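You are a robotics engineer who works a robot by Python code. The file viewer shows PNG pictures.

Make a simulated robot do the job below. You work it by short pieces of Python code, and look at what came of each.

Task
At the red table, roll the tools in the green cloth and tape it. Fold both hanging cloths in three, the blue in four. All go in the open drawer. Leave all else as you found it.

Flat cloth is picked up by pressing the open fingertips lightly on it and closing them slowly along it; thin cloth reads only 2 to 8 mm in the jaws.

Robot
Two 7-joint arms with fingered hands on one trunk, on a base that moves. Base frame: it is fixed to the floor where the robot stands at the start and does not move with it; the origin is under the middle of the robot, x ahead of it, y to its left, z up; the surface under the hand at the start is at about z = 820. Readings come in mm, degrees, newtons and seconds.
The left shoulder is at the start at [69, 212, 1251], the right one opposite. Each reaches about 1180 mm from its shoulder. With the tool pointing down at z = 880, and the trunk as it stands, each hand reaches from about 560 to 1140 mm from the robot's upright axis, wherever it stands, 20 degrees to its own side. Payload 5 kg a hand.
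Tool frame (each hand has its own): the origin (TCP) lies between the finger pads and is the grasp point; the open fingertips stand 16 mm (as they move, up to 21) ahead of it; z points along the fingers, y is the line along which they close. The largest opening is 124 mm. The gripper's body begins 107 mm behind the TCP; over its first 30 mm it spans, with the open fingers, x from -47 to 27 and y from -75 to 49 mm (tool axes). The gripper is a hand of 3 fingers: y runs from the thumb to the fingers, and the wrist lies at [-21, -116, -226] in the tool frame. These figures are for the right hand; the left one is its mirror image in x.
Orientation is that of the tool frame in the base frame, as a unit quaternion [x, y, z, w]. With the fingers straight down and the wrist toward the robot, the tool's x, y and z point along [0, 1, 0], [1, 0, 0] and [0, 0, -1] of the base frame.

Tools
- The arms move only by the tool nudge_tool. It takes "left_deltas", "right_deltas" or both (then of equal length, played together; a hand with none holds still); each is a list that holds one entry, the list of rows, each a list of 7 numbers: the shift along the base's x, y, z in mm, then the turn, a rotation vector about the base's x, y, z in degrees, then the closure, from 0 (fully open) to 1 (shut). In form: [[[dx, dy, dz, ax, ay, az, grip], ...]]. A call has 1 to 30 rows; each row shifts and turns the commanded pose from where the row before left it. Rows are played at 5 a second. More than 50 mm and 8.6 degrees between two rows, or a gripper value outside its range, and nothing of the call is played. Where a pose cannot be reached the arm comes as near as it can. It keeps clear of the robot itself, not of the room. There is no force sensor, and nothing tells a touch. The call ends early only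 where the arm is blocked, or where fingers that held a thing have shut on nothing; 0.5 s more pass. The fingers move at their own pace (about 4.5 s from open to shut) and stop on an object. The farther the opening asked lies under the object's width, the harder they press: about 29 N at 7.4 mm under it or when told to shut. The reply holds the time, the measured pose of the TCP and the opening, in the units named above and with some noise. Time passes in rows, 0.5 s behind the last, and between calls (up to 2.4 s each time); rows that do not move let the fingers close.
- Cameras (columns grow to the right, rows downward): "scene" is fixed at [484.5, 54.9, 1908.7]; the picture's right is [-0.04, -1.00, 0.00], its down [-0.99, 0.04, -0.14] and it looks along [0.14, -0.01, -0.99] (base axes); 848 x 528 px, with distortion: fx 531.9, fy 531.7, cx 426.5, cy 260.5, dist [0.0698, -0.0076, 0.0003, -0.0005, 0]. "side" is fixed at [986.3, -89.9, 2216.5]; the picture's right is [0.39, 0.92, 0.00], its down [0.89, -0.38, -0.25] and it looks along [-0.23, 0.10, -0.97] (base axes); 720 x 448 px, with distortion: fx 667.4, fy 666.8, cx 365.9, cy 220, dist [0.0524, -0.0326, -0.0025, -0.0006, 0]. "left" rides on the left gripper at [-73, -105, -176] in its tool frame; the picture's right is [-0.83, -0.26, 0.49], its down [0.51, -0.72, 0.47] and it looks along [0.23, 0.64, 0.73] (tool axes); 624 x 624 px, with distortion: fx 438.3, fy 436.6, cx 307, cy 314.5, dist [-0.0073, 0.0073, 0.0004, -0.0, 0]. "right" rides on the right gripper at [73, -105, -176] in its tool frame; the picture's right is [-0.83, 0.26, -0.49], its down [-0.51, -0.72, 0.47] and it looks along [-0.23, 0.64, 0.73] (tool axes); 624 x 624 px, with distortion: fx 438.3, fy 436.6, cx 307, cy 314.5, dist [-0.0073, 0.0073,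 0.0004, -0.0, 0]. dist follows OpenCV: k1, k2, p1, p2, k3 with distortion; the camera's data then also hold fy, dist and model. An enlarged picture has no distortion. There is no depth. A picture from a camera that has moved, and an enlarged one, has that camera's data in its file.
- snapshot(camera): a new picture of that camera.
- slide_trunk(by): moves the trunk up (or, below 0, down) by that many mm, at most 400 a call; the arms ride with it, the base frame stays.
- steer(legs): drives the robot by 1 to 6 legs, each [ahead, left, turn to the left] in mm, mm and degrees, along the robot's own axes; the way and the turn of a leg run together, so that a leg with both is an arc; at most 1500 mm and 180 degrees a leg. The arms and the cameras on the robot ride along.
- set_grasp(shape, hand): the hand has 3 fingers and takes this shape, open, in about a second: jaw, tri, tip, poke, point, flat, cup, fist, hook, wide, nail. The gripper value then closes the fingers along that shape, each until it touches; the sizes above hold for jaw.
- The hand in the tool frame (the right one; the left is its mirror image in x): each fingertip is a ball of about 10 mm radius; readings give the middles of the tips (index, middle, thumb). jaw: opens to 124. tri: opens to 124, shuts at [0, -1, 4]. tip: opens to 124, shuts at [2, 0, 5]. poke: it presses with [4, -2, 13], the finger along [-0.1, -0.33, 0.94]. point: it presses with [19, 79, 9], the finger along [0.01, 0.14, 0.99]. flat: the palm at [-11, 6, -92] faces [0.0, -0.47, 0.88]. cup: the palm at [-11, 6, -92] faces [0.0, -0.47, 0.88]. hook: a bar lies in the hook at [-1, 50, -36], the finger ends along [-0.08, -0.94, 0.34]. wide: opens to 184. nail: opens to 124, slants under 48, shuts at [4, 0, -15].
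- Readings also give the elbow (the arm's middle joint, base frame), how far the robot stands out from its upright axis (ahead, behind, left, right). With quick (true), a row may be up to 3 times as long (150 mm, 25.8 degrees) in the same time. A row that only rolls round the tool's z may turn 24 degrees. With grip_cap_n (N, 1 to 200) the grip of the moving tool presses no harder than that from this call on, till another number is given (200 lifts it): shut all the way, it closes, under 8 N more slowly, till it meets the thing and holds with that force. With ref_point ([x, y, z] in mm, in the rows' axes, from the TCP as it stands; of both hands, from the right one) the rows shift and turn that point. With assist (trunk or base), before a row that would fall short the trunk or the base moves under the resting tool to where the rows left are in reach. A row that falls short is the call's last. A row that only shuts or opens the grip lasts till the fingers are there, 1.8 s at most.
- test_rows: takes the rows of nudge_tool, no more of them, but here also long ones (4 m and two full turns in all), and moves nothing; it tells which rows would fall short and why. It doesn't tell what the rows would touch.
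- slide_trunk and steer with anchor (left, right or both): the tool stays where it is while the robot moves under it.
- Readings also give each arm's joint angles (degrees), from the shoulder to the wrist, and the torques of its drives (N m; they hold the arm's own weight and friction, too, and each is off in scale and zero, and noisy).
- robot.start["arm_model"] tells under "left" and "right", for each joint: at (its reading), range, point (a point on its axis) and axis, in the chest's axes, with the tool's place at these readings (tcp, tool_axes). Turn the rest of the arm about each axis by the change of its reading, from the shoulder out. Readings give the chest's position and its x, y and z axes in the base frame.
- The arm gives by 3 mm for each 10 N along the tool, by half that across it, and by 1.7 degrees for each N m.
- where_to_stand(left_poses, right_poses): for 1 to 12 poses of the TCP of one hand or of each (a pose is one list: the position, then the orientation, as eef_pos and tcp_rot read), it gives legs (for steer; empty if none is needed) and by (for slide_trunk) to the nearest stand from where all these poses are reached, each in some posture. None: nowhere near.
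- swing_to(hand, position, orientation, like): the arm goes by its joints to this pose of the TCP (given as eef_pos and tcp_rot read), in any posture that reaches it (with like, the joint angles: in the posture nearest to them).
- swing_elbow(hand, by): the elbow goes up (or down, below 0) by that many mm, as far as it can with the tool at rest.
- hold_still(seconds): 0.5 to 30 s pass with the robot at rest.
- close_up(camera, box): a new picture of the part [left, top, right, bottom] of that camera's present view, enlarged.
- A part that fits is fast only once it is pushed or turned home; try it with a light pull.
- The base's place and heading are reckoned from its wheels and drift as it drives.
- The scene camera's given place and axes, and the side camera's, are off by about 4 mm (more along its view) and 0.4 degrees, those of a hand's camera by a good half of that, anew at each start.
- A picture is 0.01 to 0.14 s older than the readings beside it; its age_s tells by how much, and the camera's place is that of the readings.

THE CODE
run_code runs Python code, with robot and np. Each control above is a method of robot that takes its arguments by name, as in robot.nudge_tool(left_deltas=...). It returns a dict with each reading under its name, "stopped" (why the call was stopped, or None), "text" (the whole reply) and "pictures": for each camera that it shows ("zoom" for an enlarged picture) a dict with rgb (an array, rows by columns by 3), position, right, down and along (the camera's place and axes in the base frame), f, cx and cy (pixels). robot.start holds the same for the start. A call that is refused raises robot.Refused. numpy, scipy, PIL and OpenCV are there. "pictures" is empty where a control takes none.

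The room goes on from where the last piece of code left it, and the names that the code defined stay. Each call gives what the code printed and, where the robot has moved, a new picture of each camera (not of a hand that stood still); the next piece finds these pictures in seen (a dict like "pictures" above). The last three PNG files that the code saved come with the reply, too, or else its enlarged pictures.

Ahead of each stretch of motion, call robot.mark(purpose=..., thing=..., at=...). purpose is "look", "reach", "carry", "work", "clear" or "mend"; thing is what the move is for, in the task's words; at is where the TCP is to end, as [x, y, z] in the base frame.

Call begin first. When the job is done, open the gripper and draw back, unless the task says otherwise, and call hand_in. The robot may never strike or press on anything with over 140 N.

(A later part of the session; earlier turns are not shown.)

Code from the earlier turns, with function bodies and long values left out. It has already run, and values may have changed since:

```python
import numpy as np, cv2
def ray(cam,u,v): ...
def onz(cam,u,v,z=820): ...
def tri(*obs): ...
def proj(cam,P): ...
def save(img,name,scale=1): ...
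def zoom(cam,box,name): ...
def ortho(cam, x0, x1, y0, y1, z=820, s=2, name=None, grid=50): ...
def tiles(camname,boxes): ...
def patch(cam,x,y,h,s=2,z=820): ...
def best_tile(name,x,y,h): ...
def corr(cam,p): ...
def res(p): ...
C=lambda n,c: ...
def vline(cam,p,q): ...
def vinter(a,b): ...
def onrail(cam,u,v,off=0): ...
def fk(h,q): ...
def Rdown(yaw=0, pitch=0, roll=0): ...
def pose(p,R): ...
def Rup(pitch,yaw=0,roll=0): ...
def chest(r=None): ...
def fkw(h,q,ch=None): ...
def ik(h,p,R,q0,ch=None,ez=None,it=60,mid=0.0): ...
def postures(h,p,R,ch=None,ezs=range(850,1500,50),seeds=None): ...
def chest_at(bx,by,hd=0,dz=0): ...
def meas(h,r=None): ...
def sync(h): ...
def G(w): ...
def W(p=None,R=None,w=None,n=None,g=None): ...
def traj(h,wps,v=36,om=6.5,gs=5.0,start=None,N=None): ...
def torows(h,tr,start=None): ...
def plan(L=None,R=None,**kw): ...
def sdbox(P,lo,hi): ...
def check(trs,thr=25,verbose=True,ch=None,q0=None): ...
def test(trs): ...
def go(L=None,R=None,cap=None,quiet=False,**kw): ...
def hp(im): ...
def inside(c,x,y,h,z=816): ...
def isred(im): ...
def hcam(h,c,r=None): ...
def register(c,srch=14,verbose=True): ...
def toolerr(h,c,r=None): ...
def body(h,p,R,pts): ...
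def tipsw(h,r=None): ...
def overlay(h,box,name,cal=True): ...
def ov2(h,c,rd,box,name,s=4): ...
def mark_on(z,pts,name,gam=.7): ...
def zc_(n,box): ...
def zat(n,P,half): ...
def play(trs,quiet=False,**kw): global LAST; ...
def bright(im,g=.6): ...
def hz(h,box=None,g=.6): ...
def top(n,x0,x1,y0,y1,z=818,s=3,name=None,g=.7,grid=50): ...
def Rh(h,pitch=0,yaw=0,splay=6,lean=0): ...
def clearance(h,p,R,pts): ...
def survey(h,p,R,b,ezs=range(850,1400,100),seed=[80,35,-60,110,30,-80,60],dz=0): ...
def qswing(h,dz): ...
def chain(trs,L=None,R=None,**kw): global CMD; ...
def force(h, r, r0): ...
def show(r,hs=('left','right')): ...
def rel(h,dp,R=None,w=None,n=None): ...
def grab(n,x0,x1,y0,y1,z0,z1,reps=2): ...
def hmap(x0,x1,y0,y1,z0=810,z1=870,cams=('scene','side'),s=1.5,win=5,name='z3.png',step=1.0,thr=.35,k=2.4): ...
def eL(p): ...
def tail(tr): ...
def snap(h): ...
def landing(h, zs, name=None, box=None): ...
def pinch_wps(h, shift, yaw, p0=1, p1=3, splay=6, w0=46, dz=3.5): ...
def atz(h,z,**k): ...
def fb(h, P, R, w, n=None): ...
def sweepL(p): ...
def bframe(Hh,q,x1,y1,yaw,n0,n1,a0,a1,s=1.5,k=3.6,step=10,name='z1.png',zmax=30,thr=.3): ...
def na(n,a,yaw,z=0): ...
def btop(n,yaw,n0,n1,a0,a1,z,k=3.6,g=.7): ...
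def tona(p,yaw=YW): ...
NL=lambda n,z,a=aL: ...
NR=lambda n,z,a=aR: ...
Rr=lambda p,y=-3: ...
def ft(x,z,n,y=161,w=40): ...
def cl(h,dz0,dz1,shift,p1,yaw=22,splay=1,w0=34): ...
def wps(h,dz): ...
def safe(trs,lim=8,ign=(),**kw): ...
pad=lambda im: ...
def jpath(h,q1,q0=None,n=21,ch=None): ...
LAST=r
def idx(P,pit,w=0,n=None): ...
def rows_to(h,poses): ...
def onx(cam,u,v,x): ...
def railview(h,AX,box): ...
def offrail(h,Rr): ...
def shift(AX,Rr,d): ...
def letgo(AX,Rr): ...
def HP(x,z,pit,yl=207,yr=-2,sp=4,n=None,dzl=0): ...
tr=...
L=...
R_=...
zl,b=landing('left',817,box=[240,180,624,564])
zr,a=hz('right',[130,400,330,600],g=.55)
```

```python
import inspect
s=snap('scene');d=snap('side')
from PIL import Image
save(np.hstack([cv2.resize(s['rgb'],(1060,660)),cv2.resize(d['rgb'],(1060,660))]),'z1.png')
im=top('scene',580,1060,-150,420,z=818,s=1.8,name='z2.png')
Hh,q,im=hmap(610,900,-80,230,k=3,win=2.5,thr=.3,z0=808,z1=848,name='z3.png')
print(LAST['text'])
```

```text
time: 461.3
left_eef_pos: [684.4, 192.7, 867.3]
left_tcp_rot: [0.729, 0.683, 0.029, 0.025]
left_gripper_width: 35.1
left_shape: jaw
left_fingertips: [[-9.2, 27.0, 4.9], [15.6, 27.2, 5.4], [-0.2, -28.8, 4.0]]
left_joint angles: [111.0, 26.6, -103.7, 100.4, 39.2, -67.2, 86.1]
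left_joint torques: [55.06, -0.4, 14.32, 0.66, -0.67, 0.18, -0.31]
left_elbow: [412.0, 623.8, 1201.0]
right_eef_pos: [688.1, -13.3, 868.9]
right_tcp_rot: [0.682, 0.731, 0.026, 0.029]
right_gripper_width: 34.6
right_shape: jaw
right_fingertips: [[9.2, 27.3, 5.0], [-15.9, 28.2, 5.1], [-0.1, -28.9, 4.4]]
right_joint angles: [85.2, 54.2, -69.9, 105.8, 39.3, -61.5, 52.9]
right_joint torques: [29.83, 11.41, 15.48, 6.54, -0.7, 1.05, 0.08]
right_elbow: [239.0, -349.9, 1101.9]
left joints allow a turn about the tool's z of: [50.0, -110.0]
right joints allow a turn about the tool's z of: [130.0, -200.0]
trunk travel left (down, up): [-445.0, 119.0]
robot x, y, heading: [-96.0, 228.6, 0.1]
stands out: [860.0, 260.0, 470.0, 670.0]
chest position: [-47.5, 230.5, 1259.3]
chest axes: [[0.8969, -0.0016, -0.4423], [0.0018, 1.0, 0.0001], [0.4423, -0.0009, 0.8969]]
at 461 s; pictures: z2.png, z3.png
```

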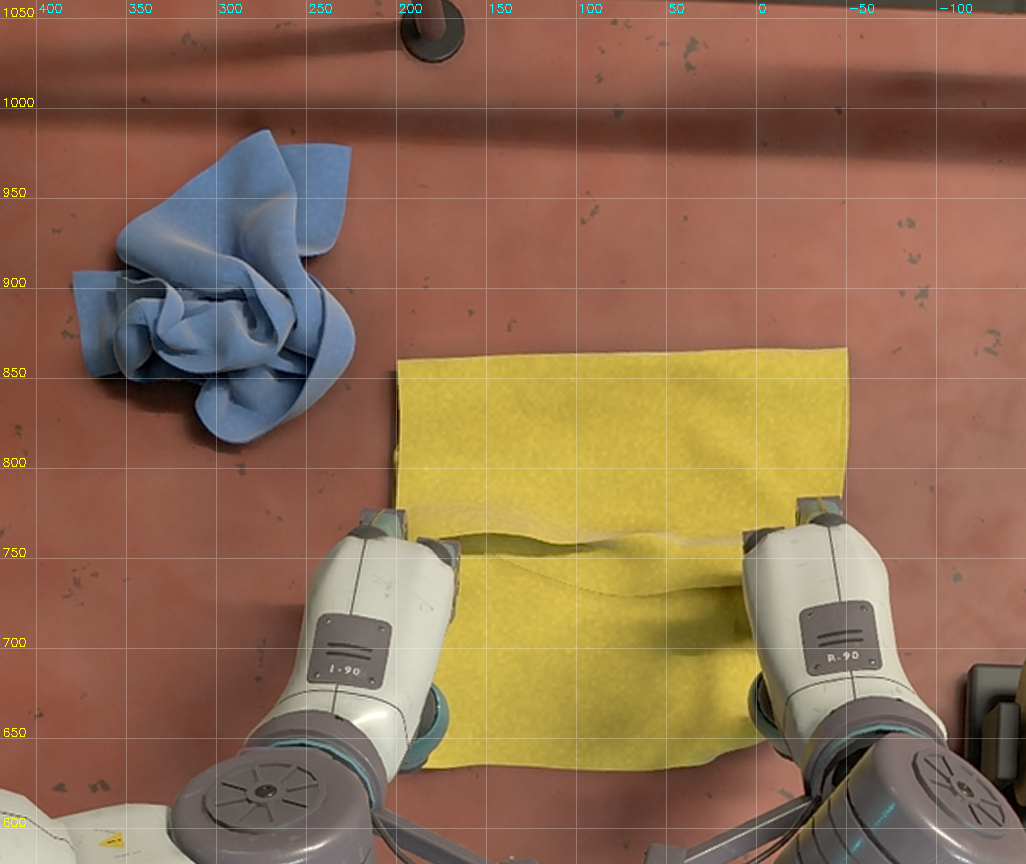

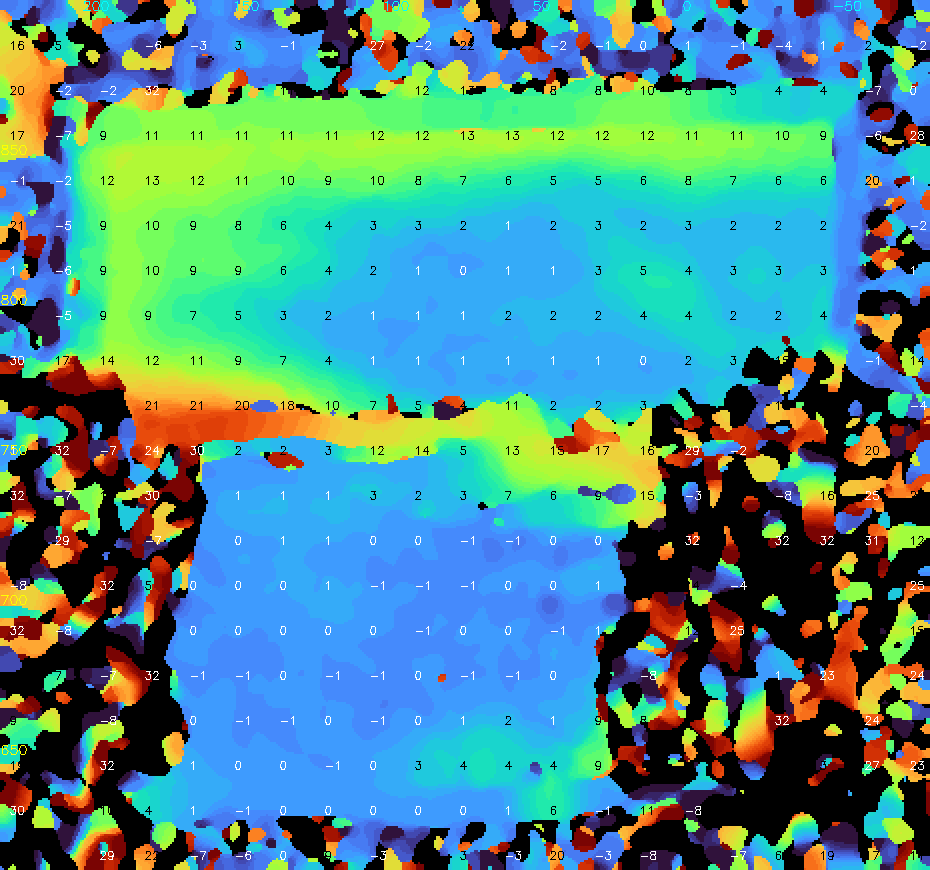

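```python
save(s['rgb'],'a.png');save(d['rgb'],'b.png')
```

```text
at 461 s; pictures: a.png, b.png
```

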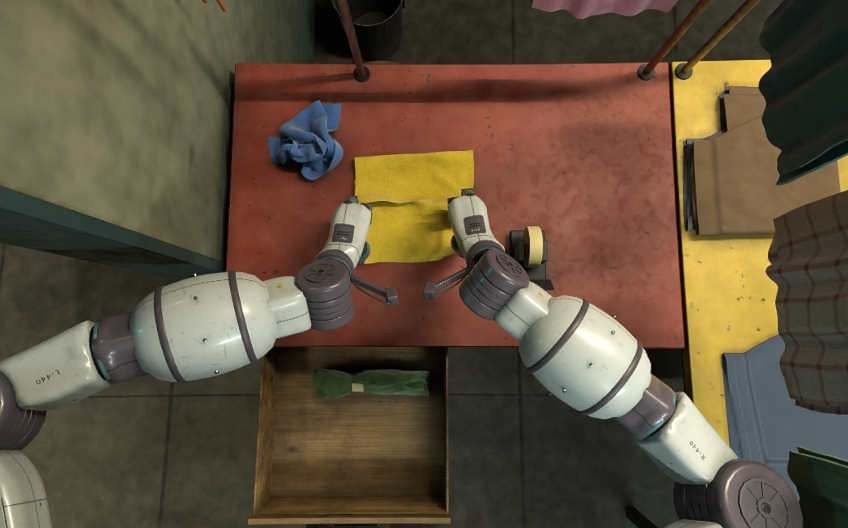

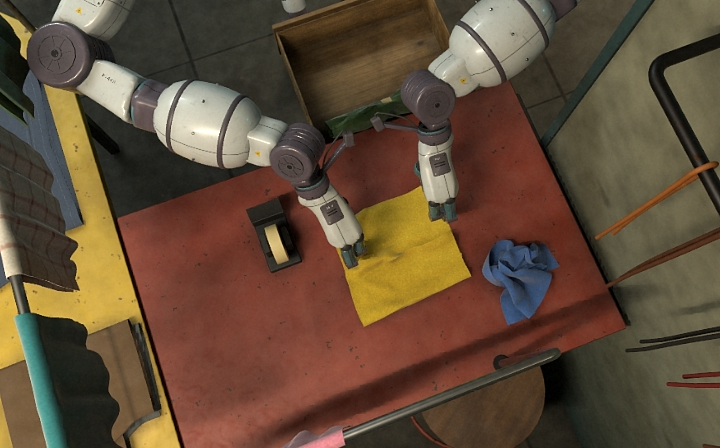

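```python
for bx in (-200,-260,-320,-380):
    print('bx',bx)
    for (x,z,pit) in [(240,920,0),(345,800,0),(220,690,-4),(220,690,0),(220,790,0)]:
        for h,y in(('left',305),('right',95)):
            o=survey(h,[x,y,z],Rh(h,pit,0,4),(bx,228),ezs=range(800,1400,100))
            print('  ',h,x,z,pit,[(e,q5) for e,q5,c in o][:5], o[0][2] if o else None)
```

```text
bx -200
   left 240 920 0 [] None
   right 240 920 0 [] None
   left 345 800 0 [([-55, 586, 800], -94), ([45, 717, 900], -91), ([122, 763, 1000], -86), ([186, 769, 1100], -80), ([241, 741, 1200], -74)] {}
   right 345 800 0 [([-88, -143, 800], -92), ([-5, -288, 900], -87), ([66, -345, 1000], -81), ([131, -359, 1100], -76), ([191, -340, 1200], -70)] {}
   left 220 690 -4 [([-238, 561, 800], -81), ([-28, 751, 900], -84), ([112, 771, 1000], -83), ([225, 727, 1100], -80), ([312, 623, 1200], -75)] {'drF': 18}
   right 220 690 -4 [([-111, -311, 900], -78), ([31, -361, 1000], -77), ([159, -339, 1100], -75)] {'drR': 34, 'drF': 27}
   left 220 690 0 [([-37, 754, 900], -82), ([114, 769, 1000], -84), ([233, 717, 1100], -83)] {'drF': 13}
   right 220 690 0 [([-127, -311, 900], -75), ([28, -362, 1000], -77), ([166, -333, 1100], -77)] {'drR': 33, 'drF': 21}
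   left 220 790 0 [] None
   right 220 790 0 [] None
bx -260
   left 240 920 0 [] None
   right 240 920 0 [] None
   left 345 800 0 [([-77, 560, 800], -92), ([12, 698, 900], -88), ([78, 750, 1000], -82), ([135, 760, 1100], -76), ([183, 739, 1200], -69)] {}
   right 345 800 0 [([-100, -123, 800], -91), ([-29, -270, 900], -85), ([32, -329, 1000], -79), ([88, -347, 1100], -72), ([140, -331, 1200], -65)] {}
   left 220 690 -4 [([-209, 602, 800], -83), ([-57, 739, 900], -82), ([58, 766, 1000], -79), ([155, 739, 1100], -75), ([234, 661, 1200], -69)] {'drF': 18}
   right 220 690 -4 [([-254, -133, 800], -80), ([-121, -304, 900], -77), ([-7, -351, 1000], -74), ([97, -340, 1100], -70), ([193, -273, 1200], -66)] {'drR': 34, 'drF': 27}
   left 220 690 0 [([-231, 598, 800], -78), ([-65, 743, 900], -80), ([57, 767, 1000], -79), ([159, 734, 1100], -77), ([242, 646, 1200], -73)] {'drF': 13}
   right 220 690 0 [([-280, -119, 800], -75), ([-133, -307, 900], -75), ([-11, -353, 1000], -74), ([101, -337, 1100], -72), ([202, -260, 1200], -70)] {'drR': 33, 'drF': 21}
   left 220 790 0 [([-173, 603, 800], -93), ([-46, 734, 900], -92), ([48, 773, 1000], -89), ([126, 769, 1100], -84), ([192, 728, 1200], -79)] {}
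   right 220 790 0 [([-219, -145, 800], -90), ([-112, -302, 900], -87), ([-22, -358, 1000], -83), ([60, -367, 1100], -79), ([135, -336, 1200], -75)] {}
bx -320
   left 240 920 0 [([-96, 501, 800], -112), ([-19, 673, 900], -106), ([28, 741, 1000], -99), ([64, 771, 1100], -91), ([93, 773, 1200], -82)] {}
   right 240 920 0 [([-112, -77, 800], -111), ([-60, -253, 900], -103), ([-22, -326, 1000], -95), ([11, -360, 1100], -87), ([40, -365, 1200], -78)] {}
   left 345 800 0 [([-104, 517, 800], -90), ([-22, 676, 900], -85), ([37, 732, 1000], -79), ([88, 747, 1100], -72), ([131, 729, 1200], -64)] {}
   right 345 800 0 [([-119, -86, 800], -89), ([-55, -249, 900], -83), ([-1, -311, 1000], -76), ([48, -331, 1100], -69), ([94, -318, 1200], -61)] {}
   left 220 690 -4 [([-211, 599, 800], -83), ([-87, 724, 900], -80), ([10, 756, 1000], -75), ([94, 740, 1100], -70), ([165, 677, 1200], -64)] {'drF': 18}
   right 220 690 -4 [([-246, -148, 800], -80), ([-138, -292, 900], -76), ([-43, -338, 1000], -71), ([45, -333, 1100], -66), ([127, -280, 1200], -61)] {'drR': 34, 'drF': 27}
   left 220 690 0 [([-228, 602, 800], -79), ([-95, 729, 900], -78), ([8, 758, 1000], -75), ([96, 737, 1100], -71), ([171, 668, 1200], -67)] {'drF': 13}
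   right 220 690 0 [([-265, -147, 800], -76), ([-149, -296, 900], -73), ([-48, -341, 1000], -71), ([46, -333, 1100], -67), ([133, -273, 1200], -63)] {'drR': 33, 'drF': 21}
   left 220 790 0 [([-184, 590, 800], -92), ([-80, 720, 900], -89), ([0, 764, 1000], -85), ([68, 768, 1100], -80), ([125, 737, 1200], -74)] {}
   right 220 790 0 [([-218, -145, 800], -90), ([-131, -290, 900], -86), ([-57, -346, 1000], -81), ([12, -359, 1100], -75), ([75, -336, 1200], -69)] {}
bx -380
   left 240 920 0 [([-147, 395, 801], -108), ([-60, 653, 900], -103), ([-18, 727, 1000], -95), ([14, 761, 1100], -87), ([40, 766, 1200], -78)] {}
   right 240 920 0 [([-144, 0, 800], -109), ([-93, -231, 900], -101), ([-59, -310, 1000], -92), ([-31, -346, 1100], -83), ([-6, -354, 1200], -75)] {}
   left 345 800 0 [([-144, 407, 801], -88), ([-56, 648, 900], -83), ([-2, 710, 1000], -76), ([43, 729, 1100], -68), ([82, 713, 1200], -60)] {}
   right 345 800 0 [([-144, -4, 800], -88), ([-82, -222, 900], -81), ([-34, -289, 1000], -73), ([10, -311, 1100], -65), ([51, -300, 1200], -57)] {}
   left 220 690 -4 [([-225, 581, 800], -82), ([-118, 706, 900], -77), ([-33, 742, 1000], -72), ([41, 732, 1100], -66), ([104, 680, 1200], -58)] {'drF': 18}
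   right 220 690 -4 [([-252, -138, 800], -80), ([-159, -276, 900], -74), ([-77, -322, 1000], -69), ([-1, -321, 1100], -62), ([70, -276, 1200], -55)] {'drR': 34, 'drF': 27}
   left 220 690 0 [([-239, 588, 800], -78), ([-126, 711, 900], -75), ([-37, 745, 1000], -71), ([41, 732, 1100], -67), ([107, 674, 1200], -61)] {'drF': 13}
   right 220 690 0 [([-267, -143, 800], -76), ([-170, -281, 900], -72), ([-83, -326, 1000], -68), ([-2, -322, 1100], -63), ([73, -272, 1200], -58)] {'drR': 33, 'drF': 21}
   left 220 790 0 [([-204, 566, 800], -91), ([-113, 702, 900], -87), ([-44, 751, 1000], -81), ([15, 760, 1100], -75), ([66, 735, 1200], -68)] {}
   right 220 790 0 [([-229, -128, 800], -89), ([-155, -274, 900], -84), ([-91, -331, 1000], -78), ([-32, -347, 1100], -71), ([23, -329, 1200], -65)] {}
at 461 s; pictures: none, as the robot has not moved
```

```python
robot.mark(purpose='reach',thing='yellow cloth, its folded far edge',at=[851,187,833])
RL=Rh('left',0,0,4);RR=Rh('right',0,0,4)
tr=plan(L=[W([800,188,866],Rh('left',1,0,4),38),W([845,187,850],RL,38)],R=[W([804,-24,868],Rh('right',1,0,4),38),W([851,-25,852],RR,38)])
safe(tr,ign=())
r=play(tr)
zl,il=landing('left',817);zr,ir=landing('right',819)
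save(np.hstack([il,ir]),'z1.png')
save(np.hstack([bright(snap('left')['rgb'],.7),bright(snap('right')['rgb'],.7)]),'z2.png')
```

```text
left N 7 near: {} unreach [] elbow [ 438.  530. 1188.] q [ 110.   15. -102.   66.   56.  -54.   63.]
right N 7 near: {} unreach [] elbow [ 340. -249. 1102.] q [ 93.  38. -71.  71.  52. -56.  33.]
arm-arm (35, 'cam', 'cam', 0)
left t 463.2 p [843.7 186.3 849.8] err [-1.3 -0.7 -0.2] rerr [ 0.2 -0.3  0.2] w 36.9 elbow [ 438.  529. 1187.]
    q [109, 15, -101, 66, 55, -54, 63] tips [[-9.0, 28.0, 4.4], [16.2, 28.3, 4.9], [-0.2, -28.8, 4.0]] tq [63.49, 0.12, 12.89, -0.37, -0.43, 0.62, -0.29]
right t 463.2 p [851.  -25.6 851.7] err [ 0.  -0.6 -0.3] rerr [-0.2 -0.  -0.2] w 36.4 elbow [ 340. -248. 1102.]
    q [93, 38, -70, 71, 52, -56, 33] tips [[9.3, 28.3, 5.1], [-16.6, 29.2, 3.8], [0.3, -30.0, 4.3]] tq [39.19, 7.16, 14.2, 7.49, -0.44, 1.4, 0.17]
at 463 s; pictures: scene, right, left, side, z1.png, z2.png
```

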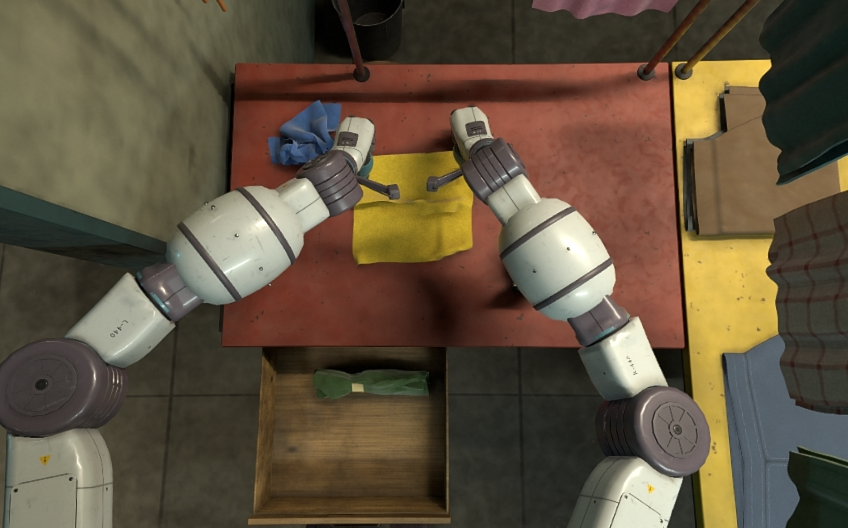

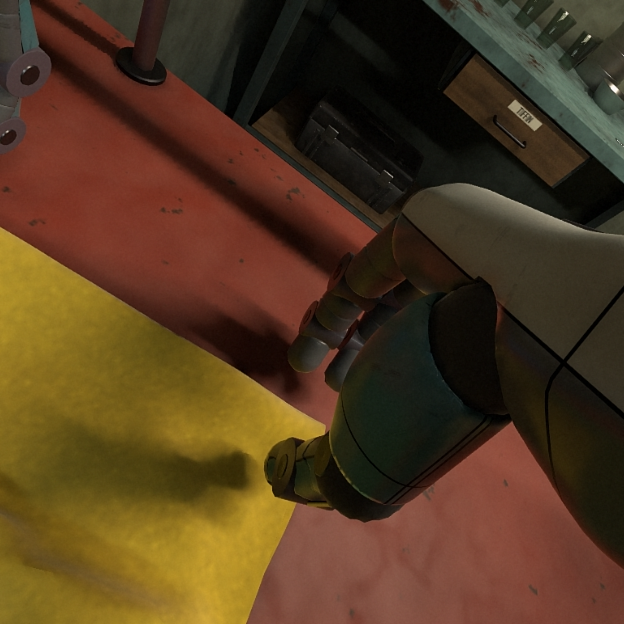

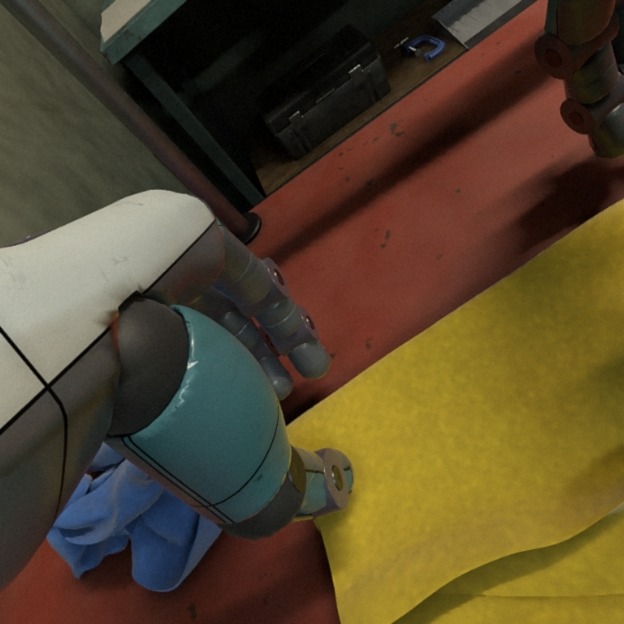

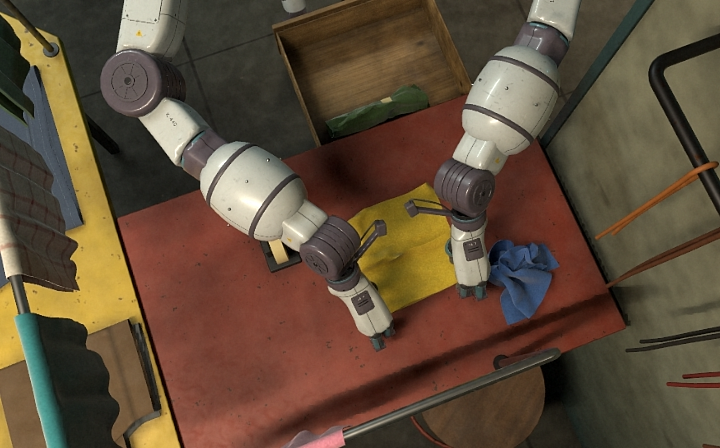

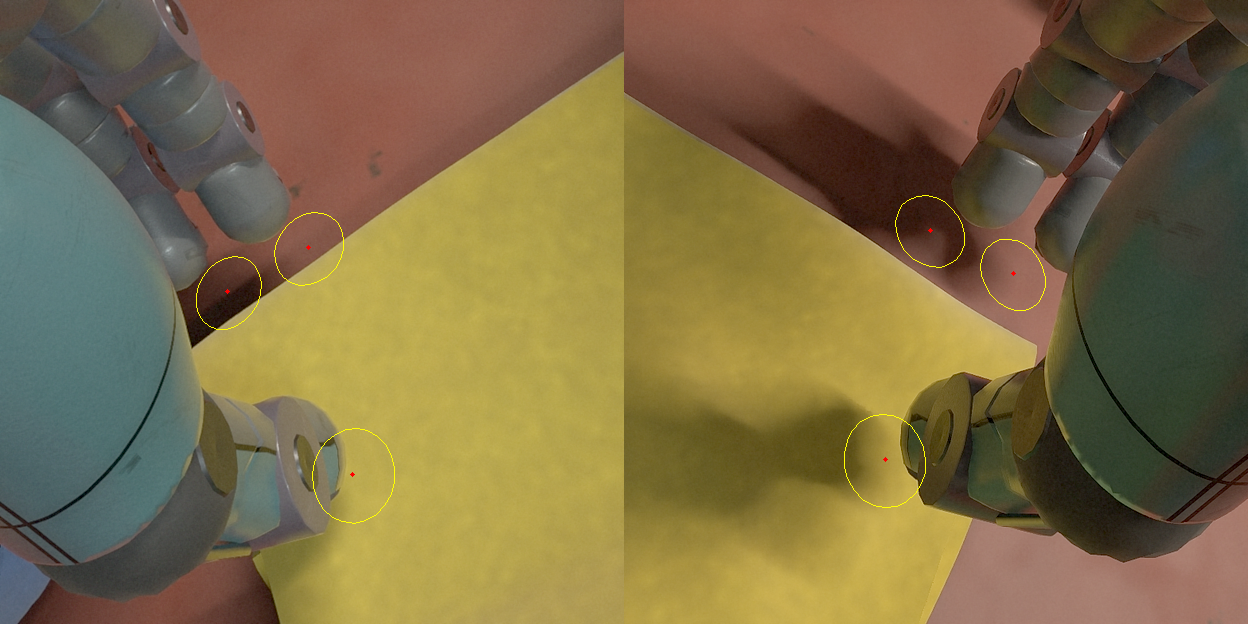

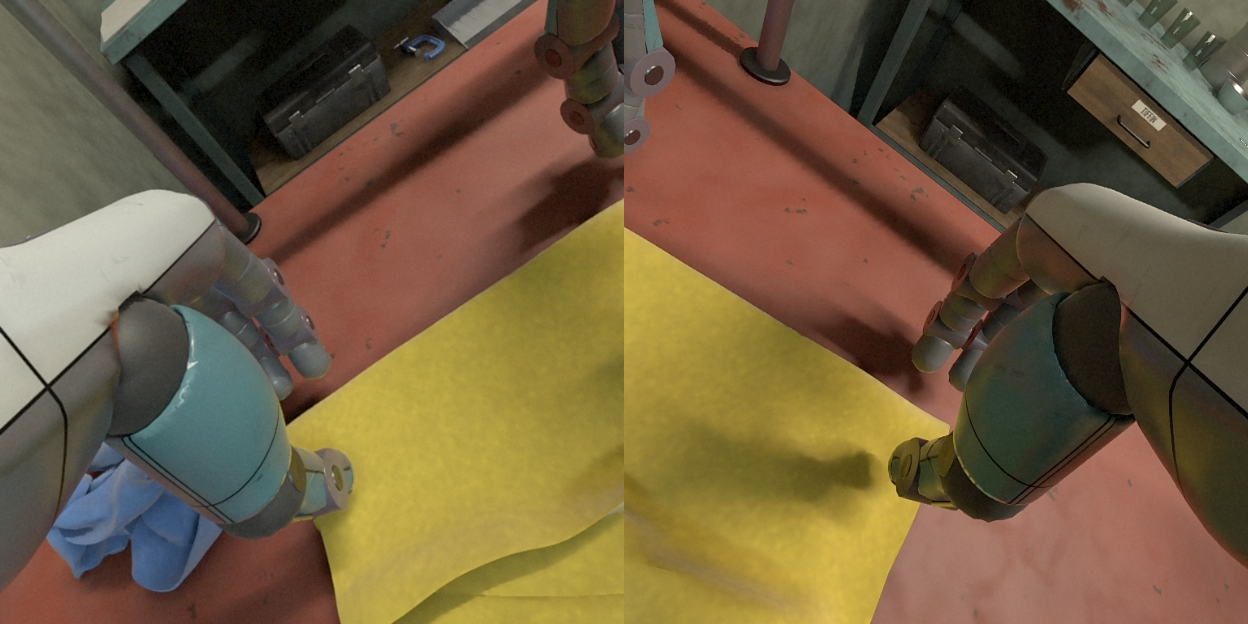

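```python
tr=plan(L=[W([845,187,836],None,n=2),W([845,187,831],None,n=2),W(n=1)],R=[W([850,-25,838],None,n=2),W([850,-25,833],None,n=2),W(n=1)])
safe(tr,ign=('table',))
r=play(tr)
zl,il=hz('left');zr,ir=hz('right');save(np.hstack([il,ir]),'z1.png')
```

```text
left N 5 near: {} unreach [] elbow [ 437.  525. 1177.] q [ 108.   14. -102.   64.   55.  -52.   63.]
right N 5 near: {} unreach [] elbow [ 338. -245. 1095.] q [ 92.  37. -71.  70.  52. -54.  33.]
arm-arm (41, 'cam', 'cam', 0)
left t 464.6 p [843.8 186.2 832.2] err [-1.2 -0.8  1.2] rerr [ 0.2 -0.1  0.1] w 37.7 elbow [ 437.  525. 1176.]
    q [108, 14, -101, 64, 54, -53, 63] tips [[-9.0, 28.0, 4.4], [16.2, 28.3, 4.9], [-0.1, -28.6, 2.2]] tq [58.91, -1.31, 11.11, -0.64, 0.05, 0.43, -0.36]
right t 464.6 p [850.4 -25.7 834.5] err [ 0.4 -0.7  1.5] rerr [-0.1  0.1 -0.2] w 36.9 elbow [ 339. -245. 1094.]
    q [91, 37, -70, 70, 51, -55, 33] tips [[9.3, 28.3, 5.1], [-16.6, 29.2, 3.8], [-0.5, -28.6, 3.3]] tq [36.9, 6.83, 11.39, 6.67, -0.03, 0.91, 0.21]
at 465 s; pictures: scene, right, left, side, z1.png
```

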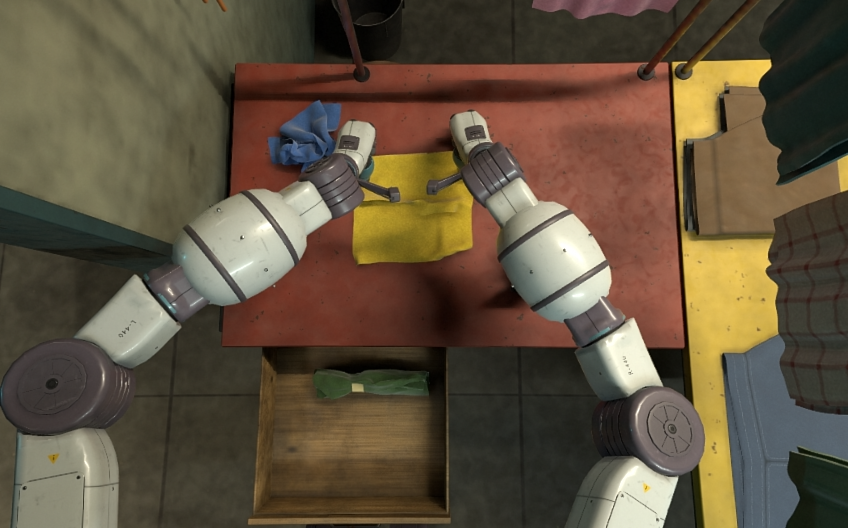

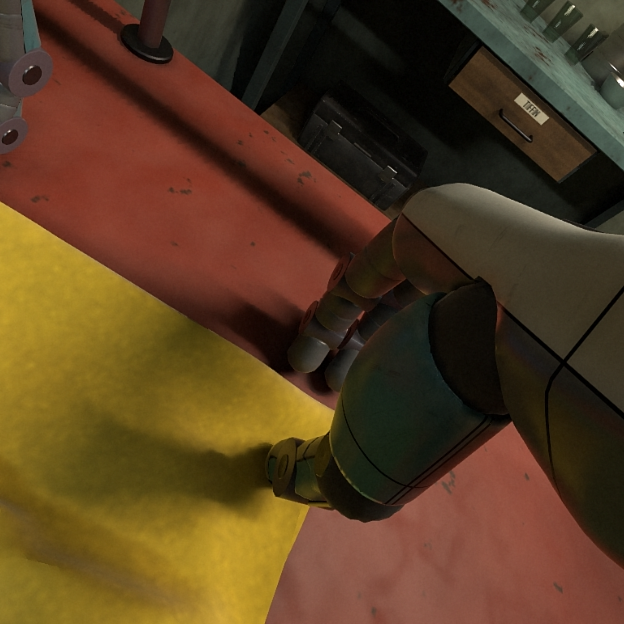

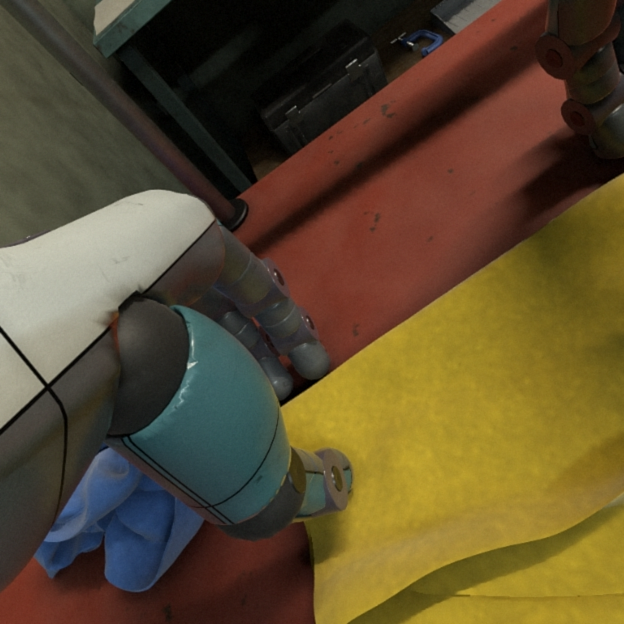

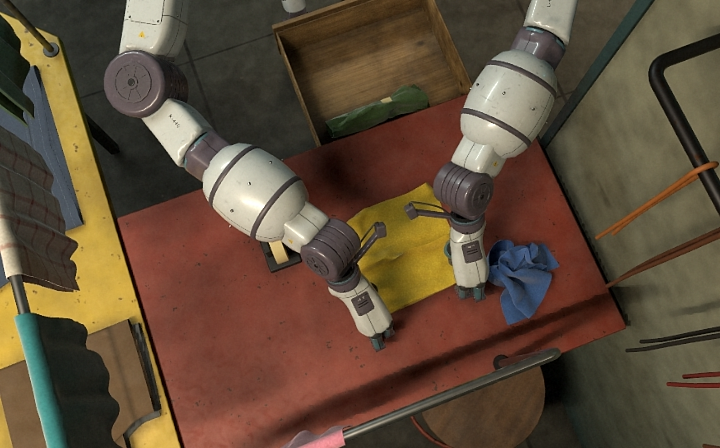

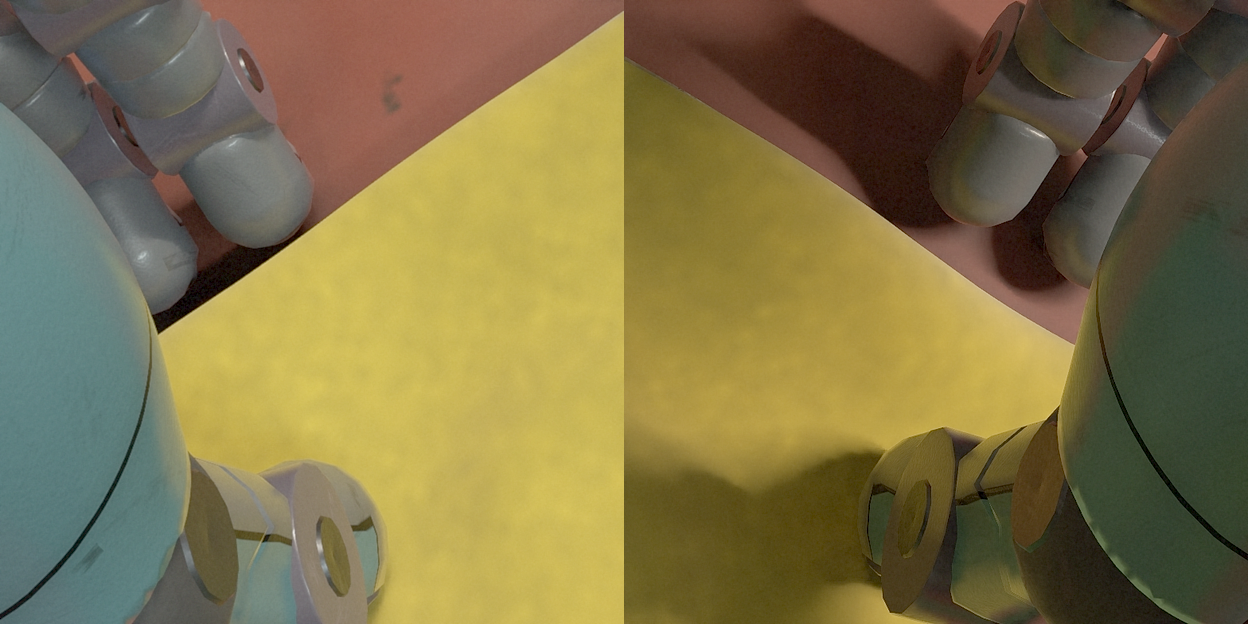

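```python
tr=plan(L=[rel('left',[0,0,0],None,8,n=9)],R=[rel('right',[-2,0,0],None,8,n=9)])
r=play(tr,grip_cap_n=12)
zl,il=hz('left');zr,ir=hz('right');save(np.hstack([il,ir]),'z1.png')
```

```text
left t 468.2 p [844.3 186.5 830.3] err [-0.7 -0.5 -0.7] rerr [ 0.2 -0.2  0.1] w 12.7 elbow [ 437.  525. 1175.]
    q [108, 14, -101, 65, 54, -53, 64] tips [[-9.8, 11.2, 2.6], [15.6, 13.3, 3.3], [-0.2, -7.9, 1.3]] tq [63.11, -0.64, 12.0, 0.05, -0.26, 0.44, -0.32]
right t 468.2 p [849.5 -25.2 833. ] err [ 1.5 -0.2  0. ] rerr [-0.2 -0.  -0.2] w 9.6 elbow [ 338. -246. 1094.]
    q [91, 38, -70, 71, 51, -54, 33] tips [[8.6, 10.6, 4.1], [-15.0, 12.1, 3.7], [1.0, -8.1, 0.9]] tq [38.27, 7.64, 14.07, 6.55, -0.34, 1.12, 0.14]
at 468 s; pictures: scene, right, left, side, z1.png
```

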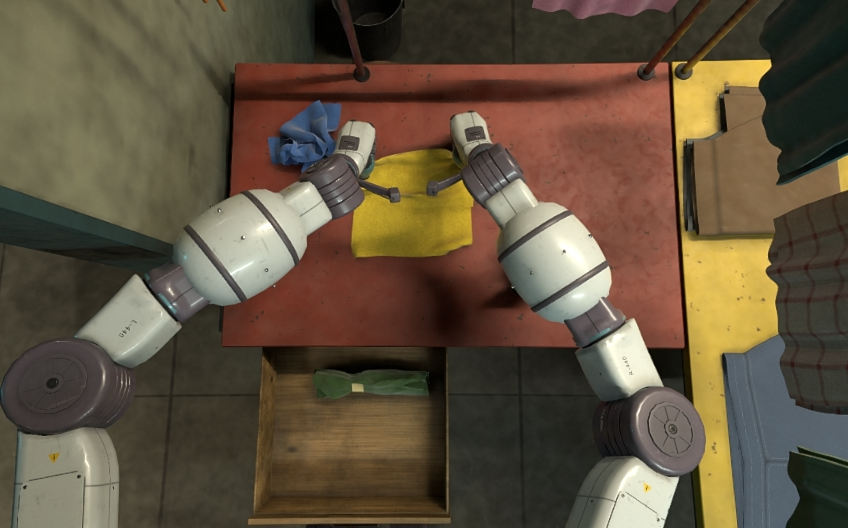

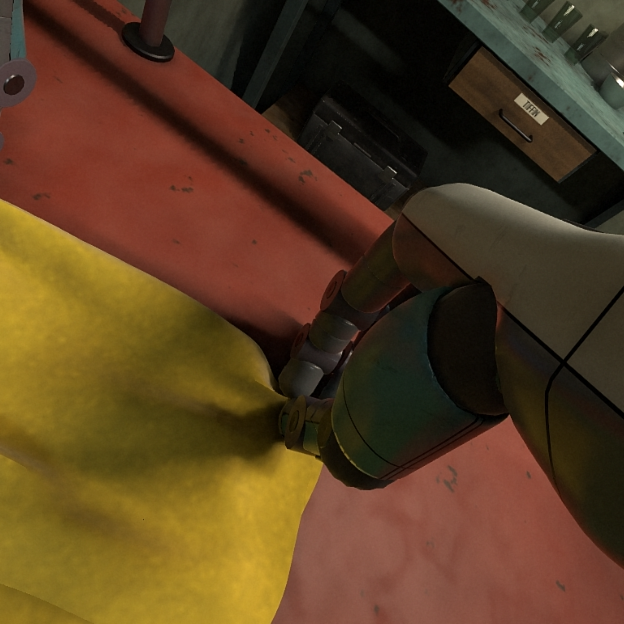

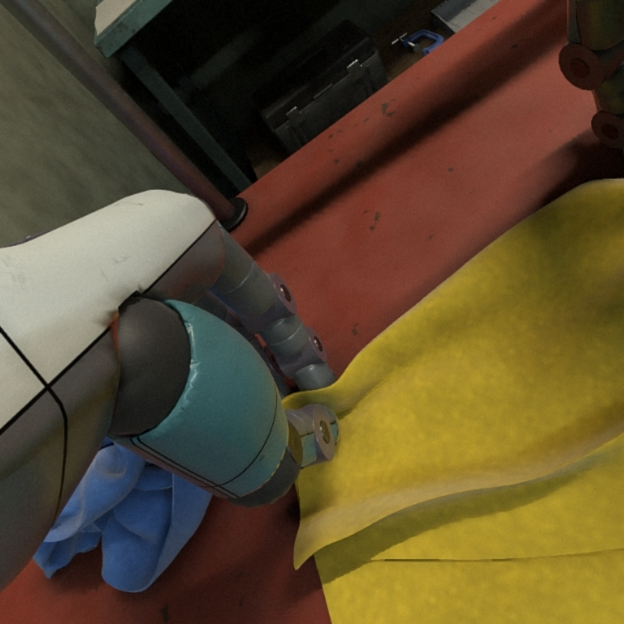

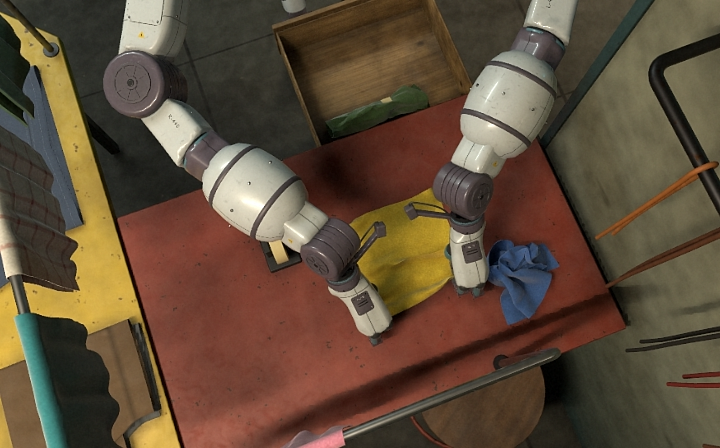

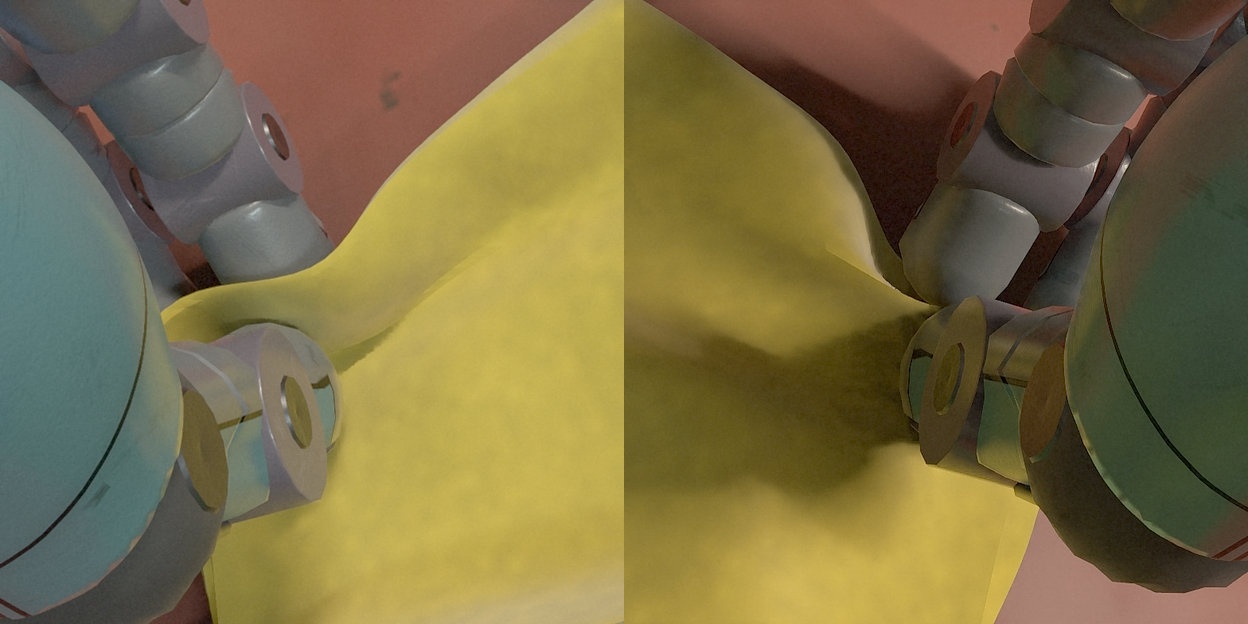

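```python
a=zc_('right',[240,345,340,445]);b=zat('side',[855,-25,822],38);c=zc_('left',[524,90,624,230]);e=zat('scene',[855,-25,822],45)
def H(*ims,h=620): return np.hstack([cv2.resize(i,(int(i.shape[1]*h/i.shape[0]),h)) for i in ims])
save(H(bright(a['rgb'],.5),bright(c['rgb'],.6)),'z1.png');save(H(bright(b['rgb'],.6),bright(e['rgb'],.6),h=450),'z2.png')
```

```text
at 469 s; pictures: z1.png, z2.png
```

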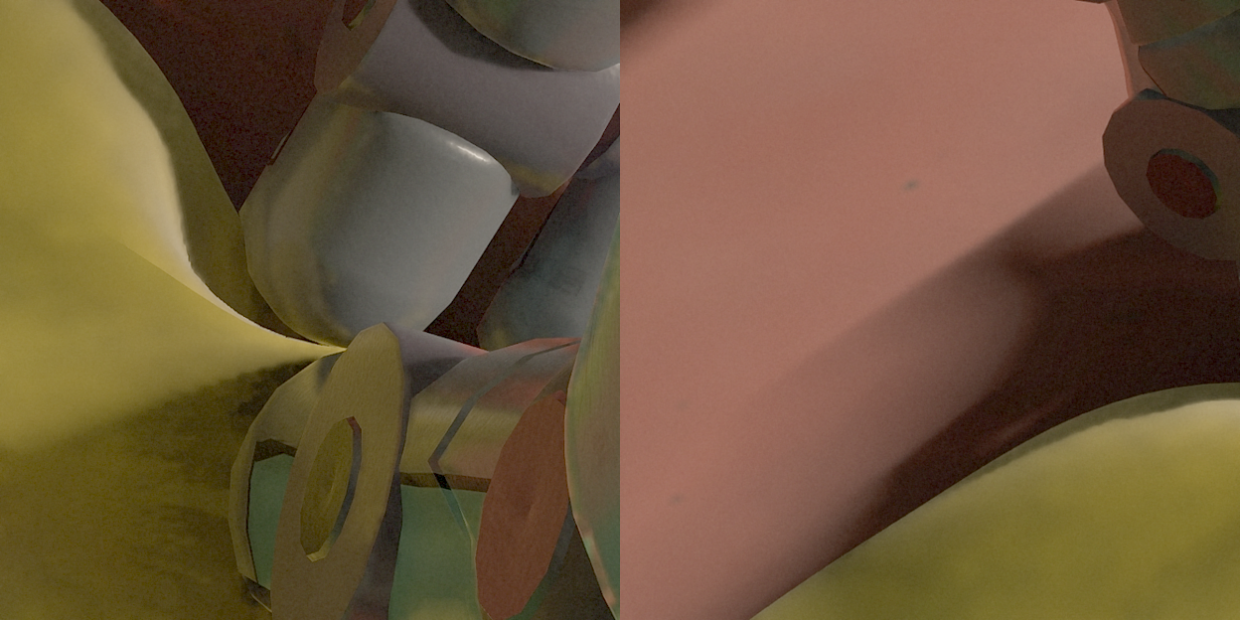

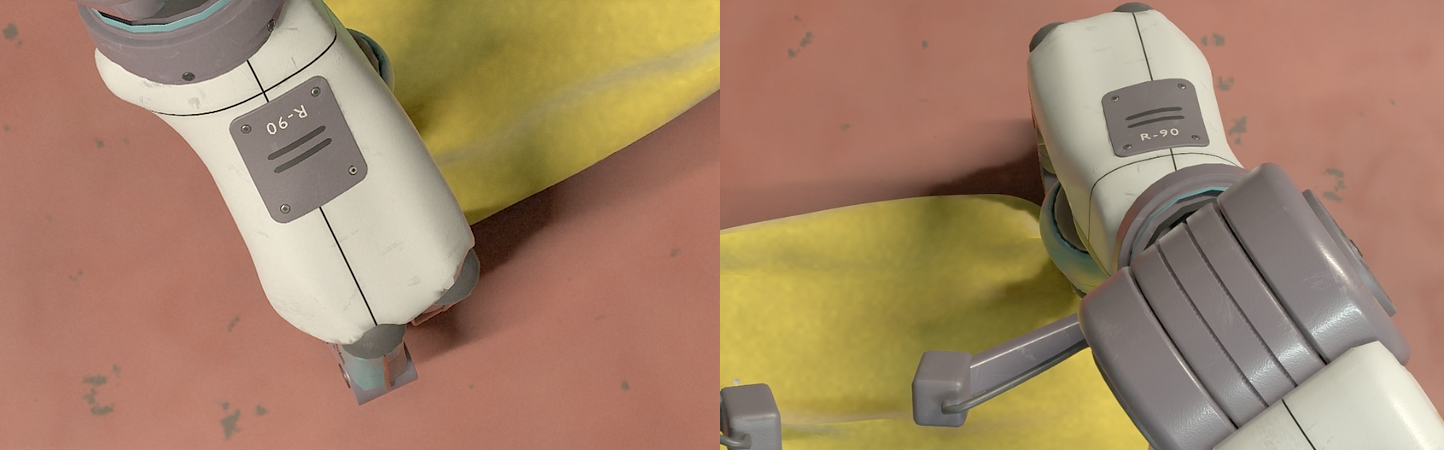

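```python
robot.mark(purpose='carry',thing='yellow cloth',at=[240,305,920])
tr=plan(L=[rel('left',[0,0,0],None,0,n=2),W(n=2),rel('left',[-2,0,12],n=3),rel('left',[-12,0,48],n=3)],R=[rel('right',[0,0,0],None,0,n=2),W(n=2),rel('right',[-3,0,12],n=3),rel('right',[-15,0,48],n=3)])
r=play(tr)
zl,il=hz('left');zr,ir=hz('right');save(np.hstack([il,ir]),'z1.png')
```

```text
left t 472.0 p [832.3 186.6 877.5] err [-0.7 -0.4 -1.5] rerr [ 0.2 -0.3  0.2] w 7.0 elbow [ 437.  543. 1203.]
    q [111, 16, -101, 70, 55, -56, 65] tips [[-8.5, 10.6, 4.2], [15.7, 9.6, 2.9], [-0.2, -7.9, 1.3]] tq [64.86, 0.04, 13.72, -0.24, -0.32, 0.49, -0.34]
right t 472.0 p [833.6 -25.4 880.3] err [ 0.6 -0.4 -0.7] rerr [-0.1 -0.1 -0.2] w 0.5 elbow [ 330. -265. 1110.]
    q [93, 40, -69, 77, 52, -59, 34] tips [[9.2, 9.8, 4.2], [-15.4, 7.2, 2.9], [0.2, -8.7, 1.3]] tq [39.11, 8.02, 14.5, 7.15, -0.4, 1.17, 0.09]
at 472 s; pictures: scene, right, left, side, z1.png
```

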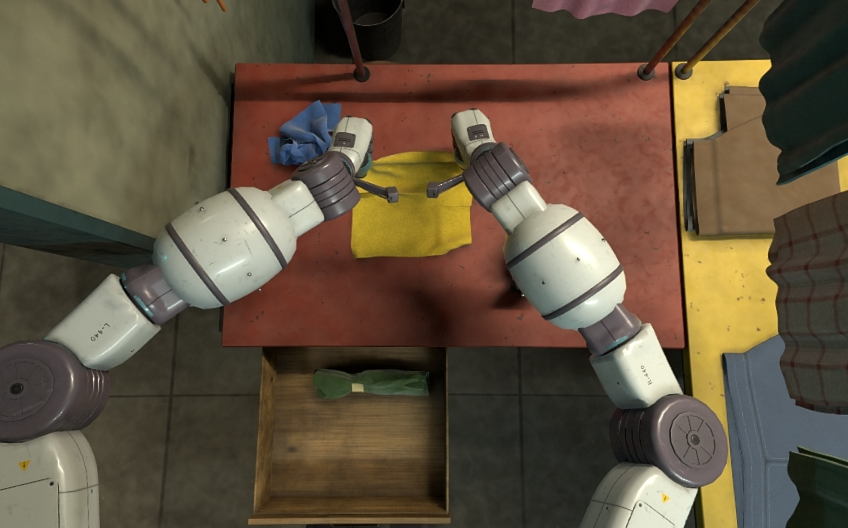

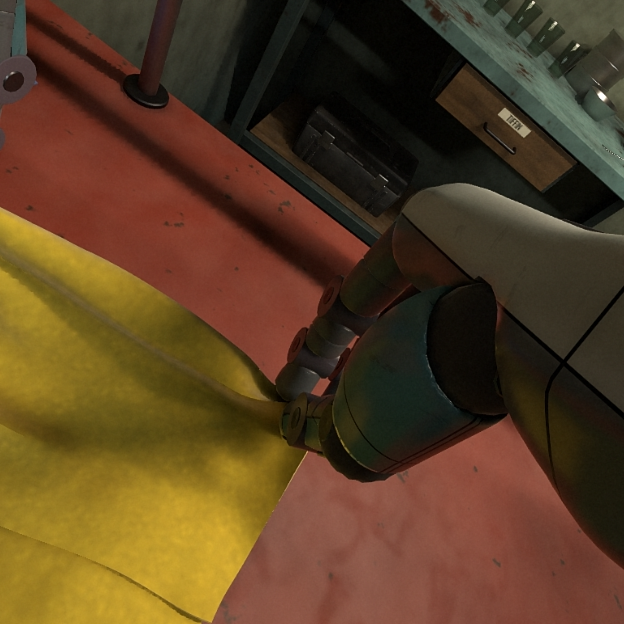

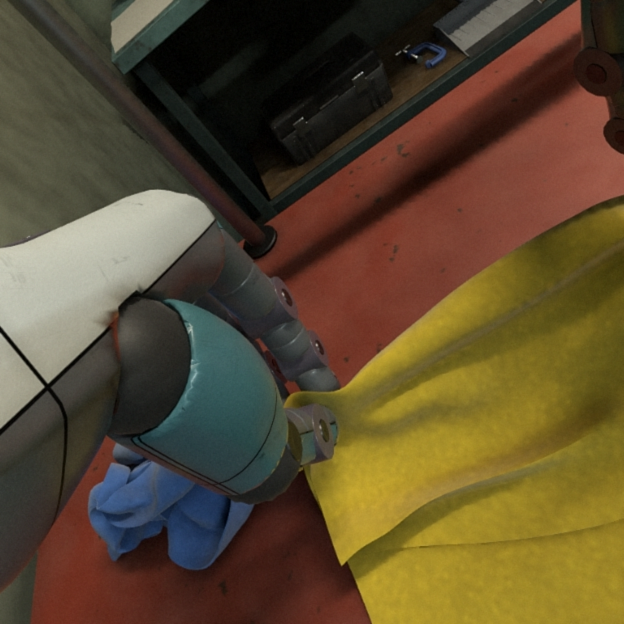

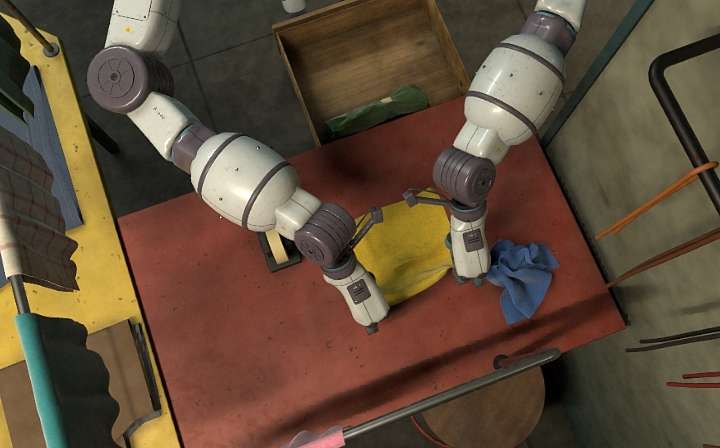

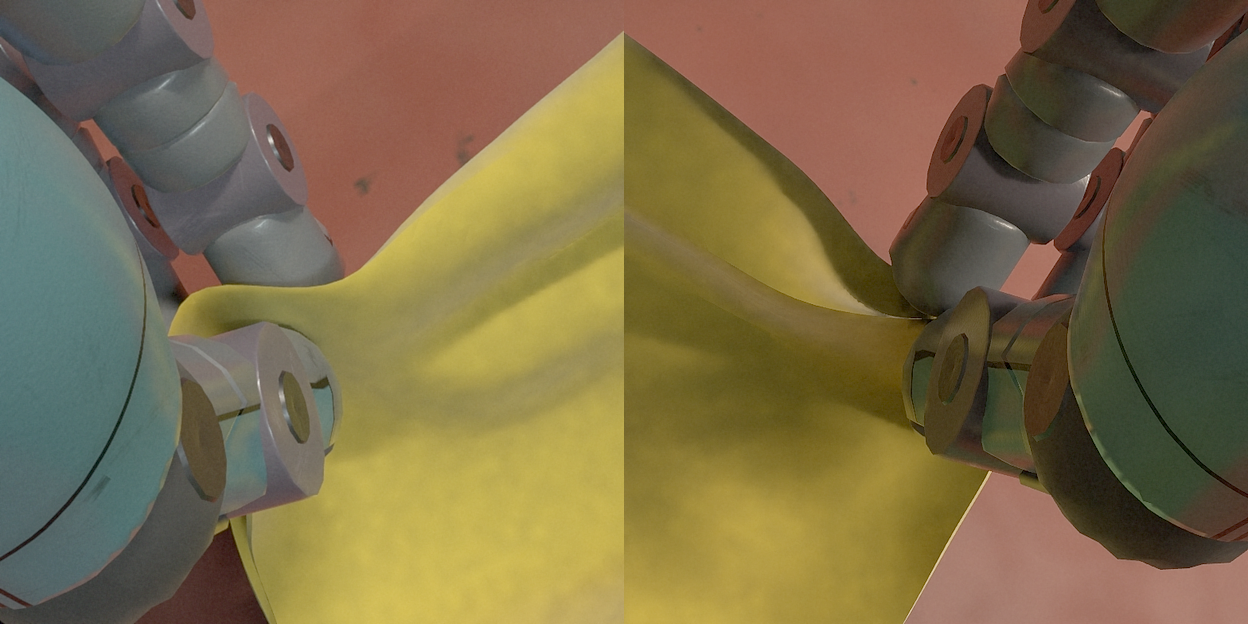

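```python
zr2,ir2=hz('right');a=zc_('right',[240,355,340,455]);save(H(ir,ir2),'z1.png');save(H(bright(a['rgb'],.45),bright(zc_('left',[280,355,380,455])['rgb'],.5)),'z2.png')
print(robot.snapshot(camera='right')['text'][:600])
```

```text
taken
at 472 s; pictures: z1.png, z2.png
```

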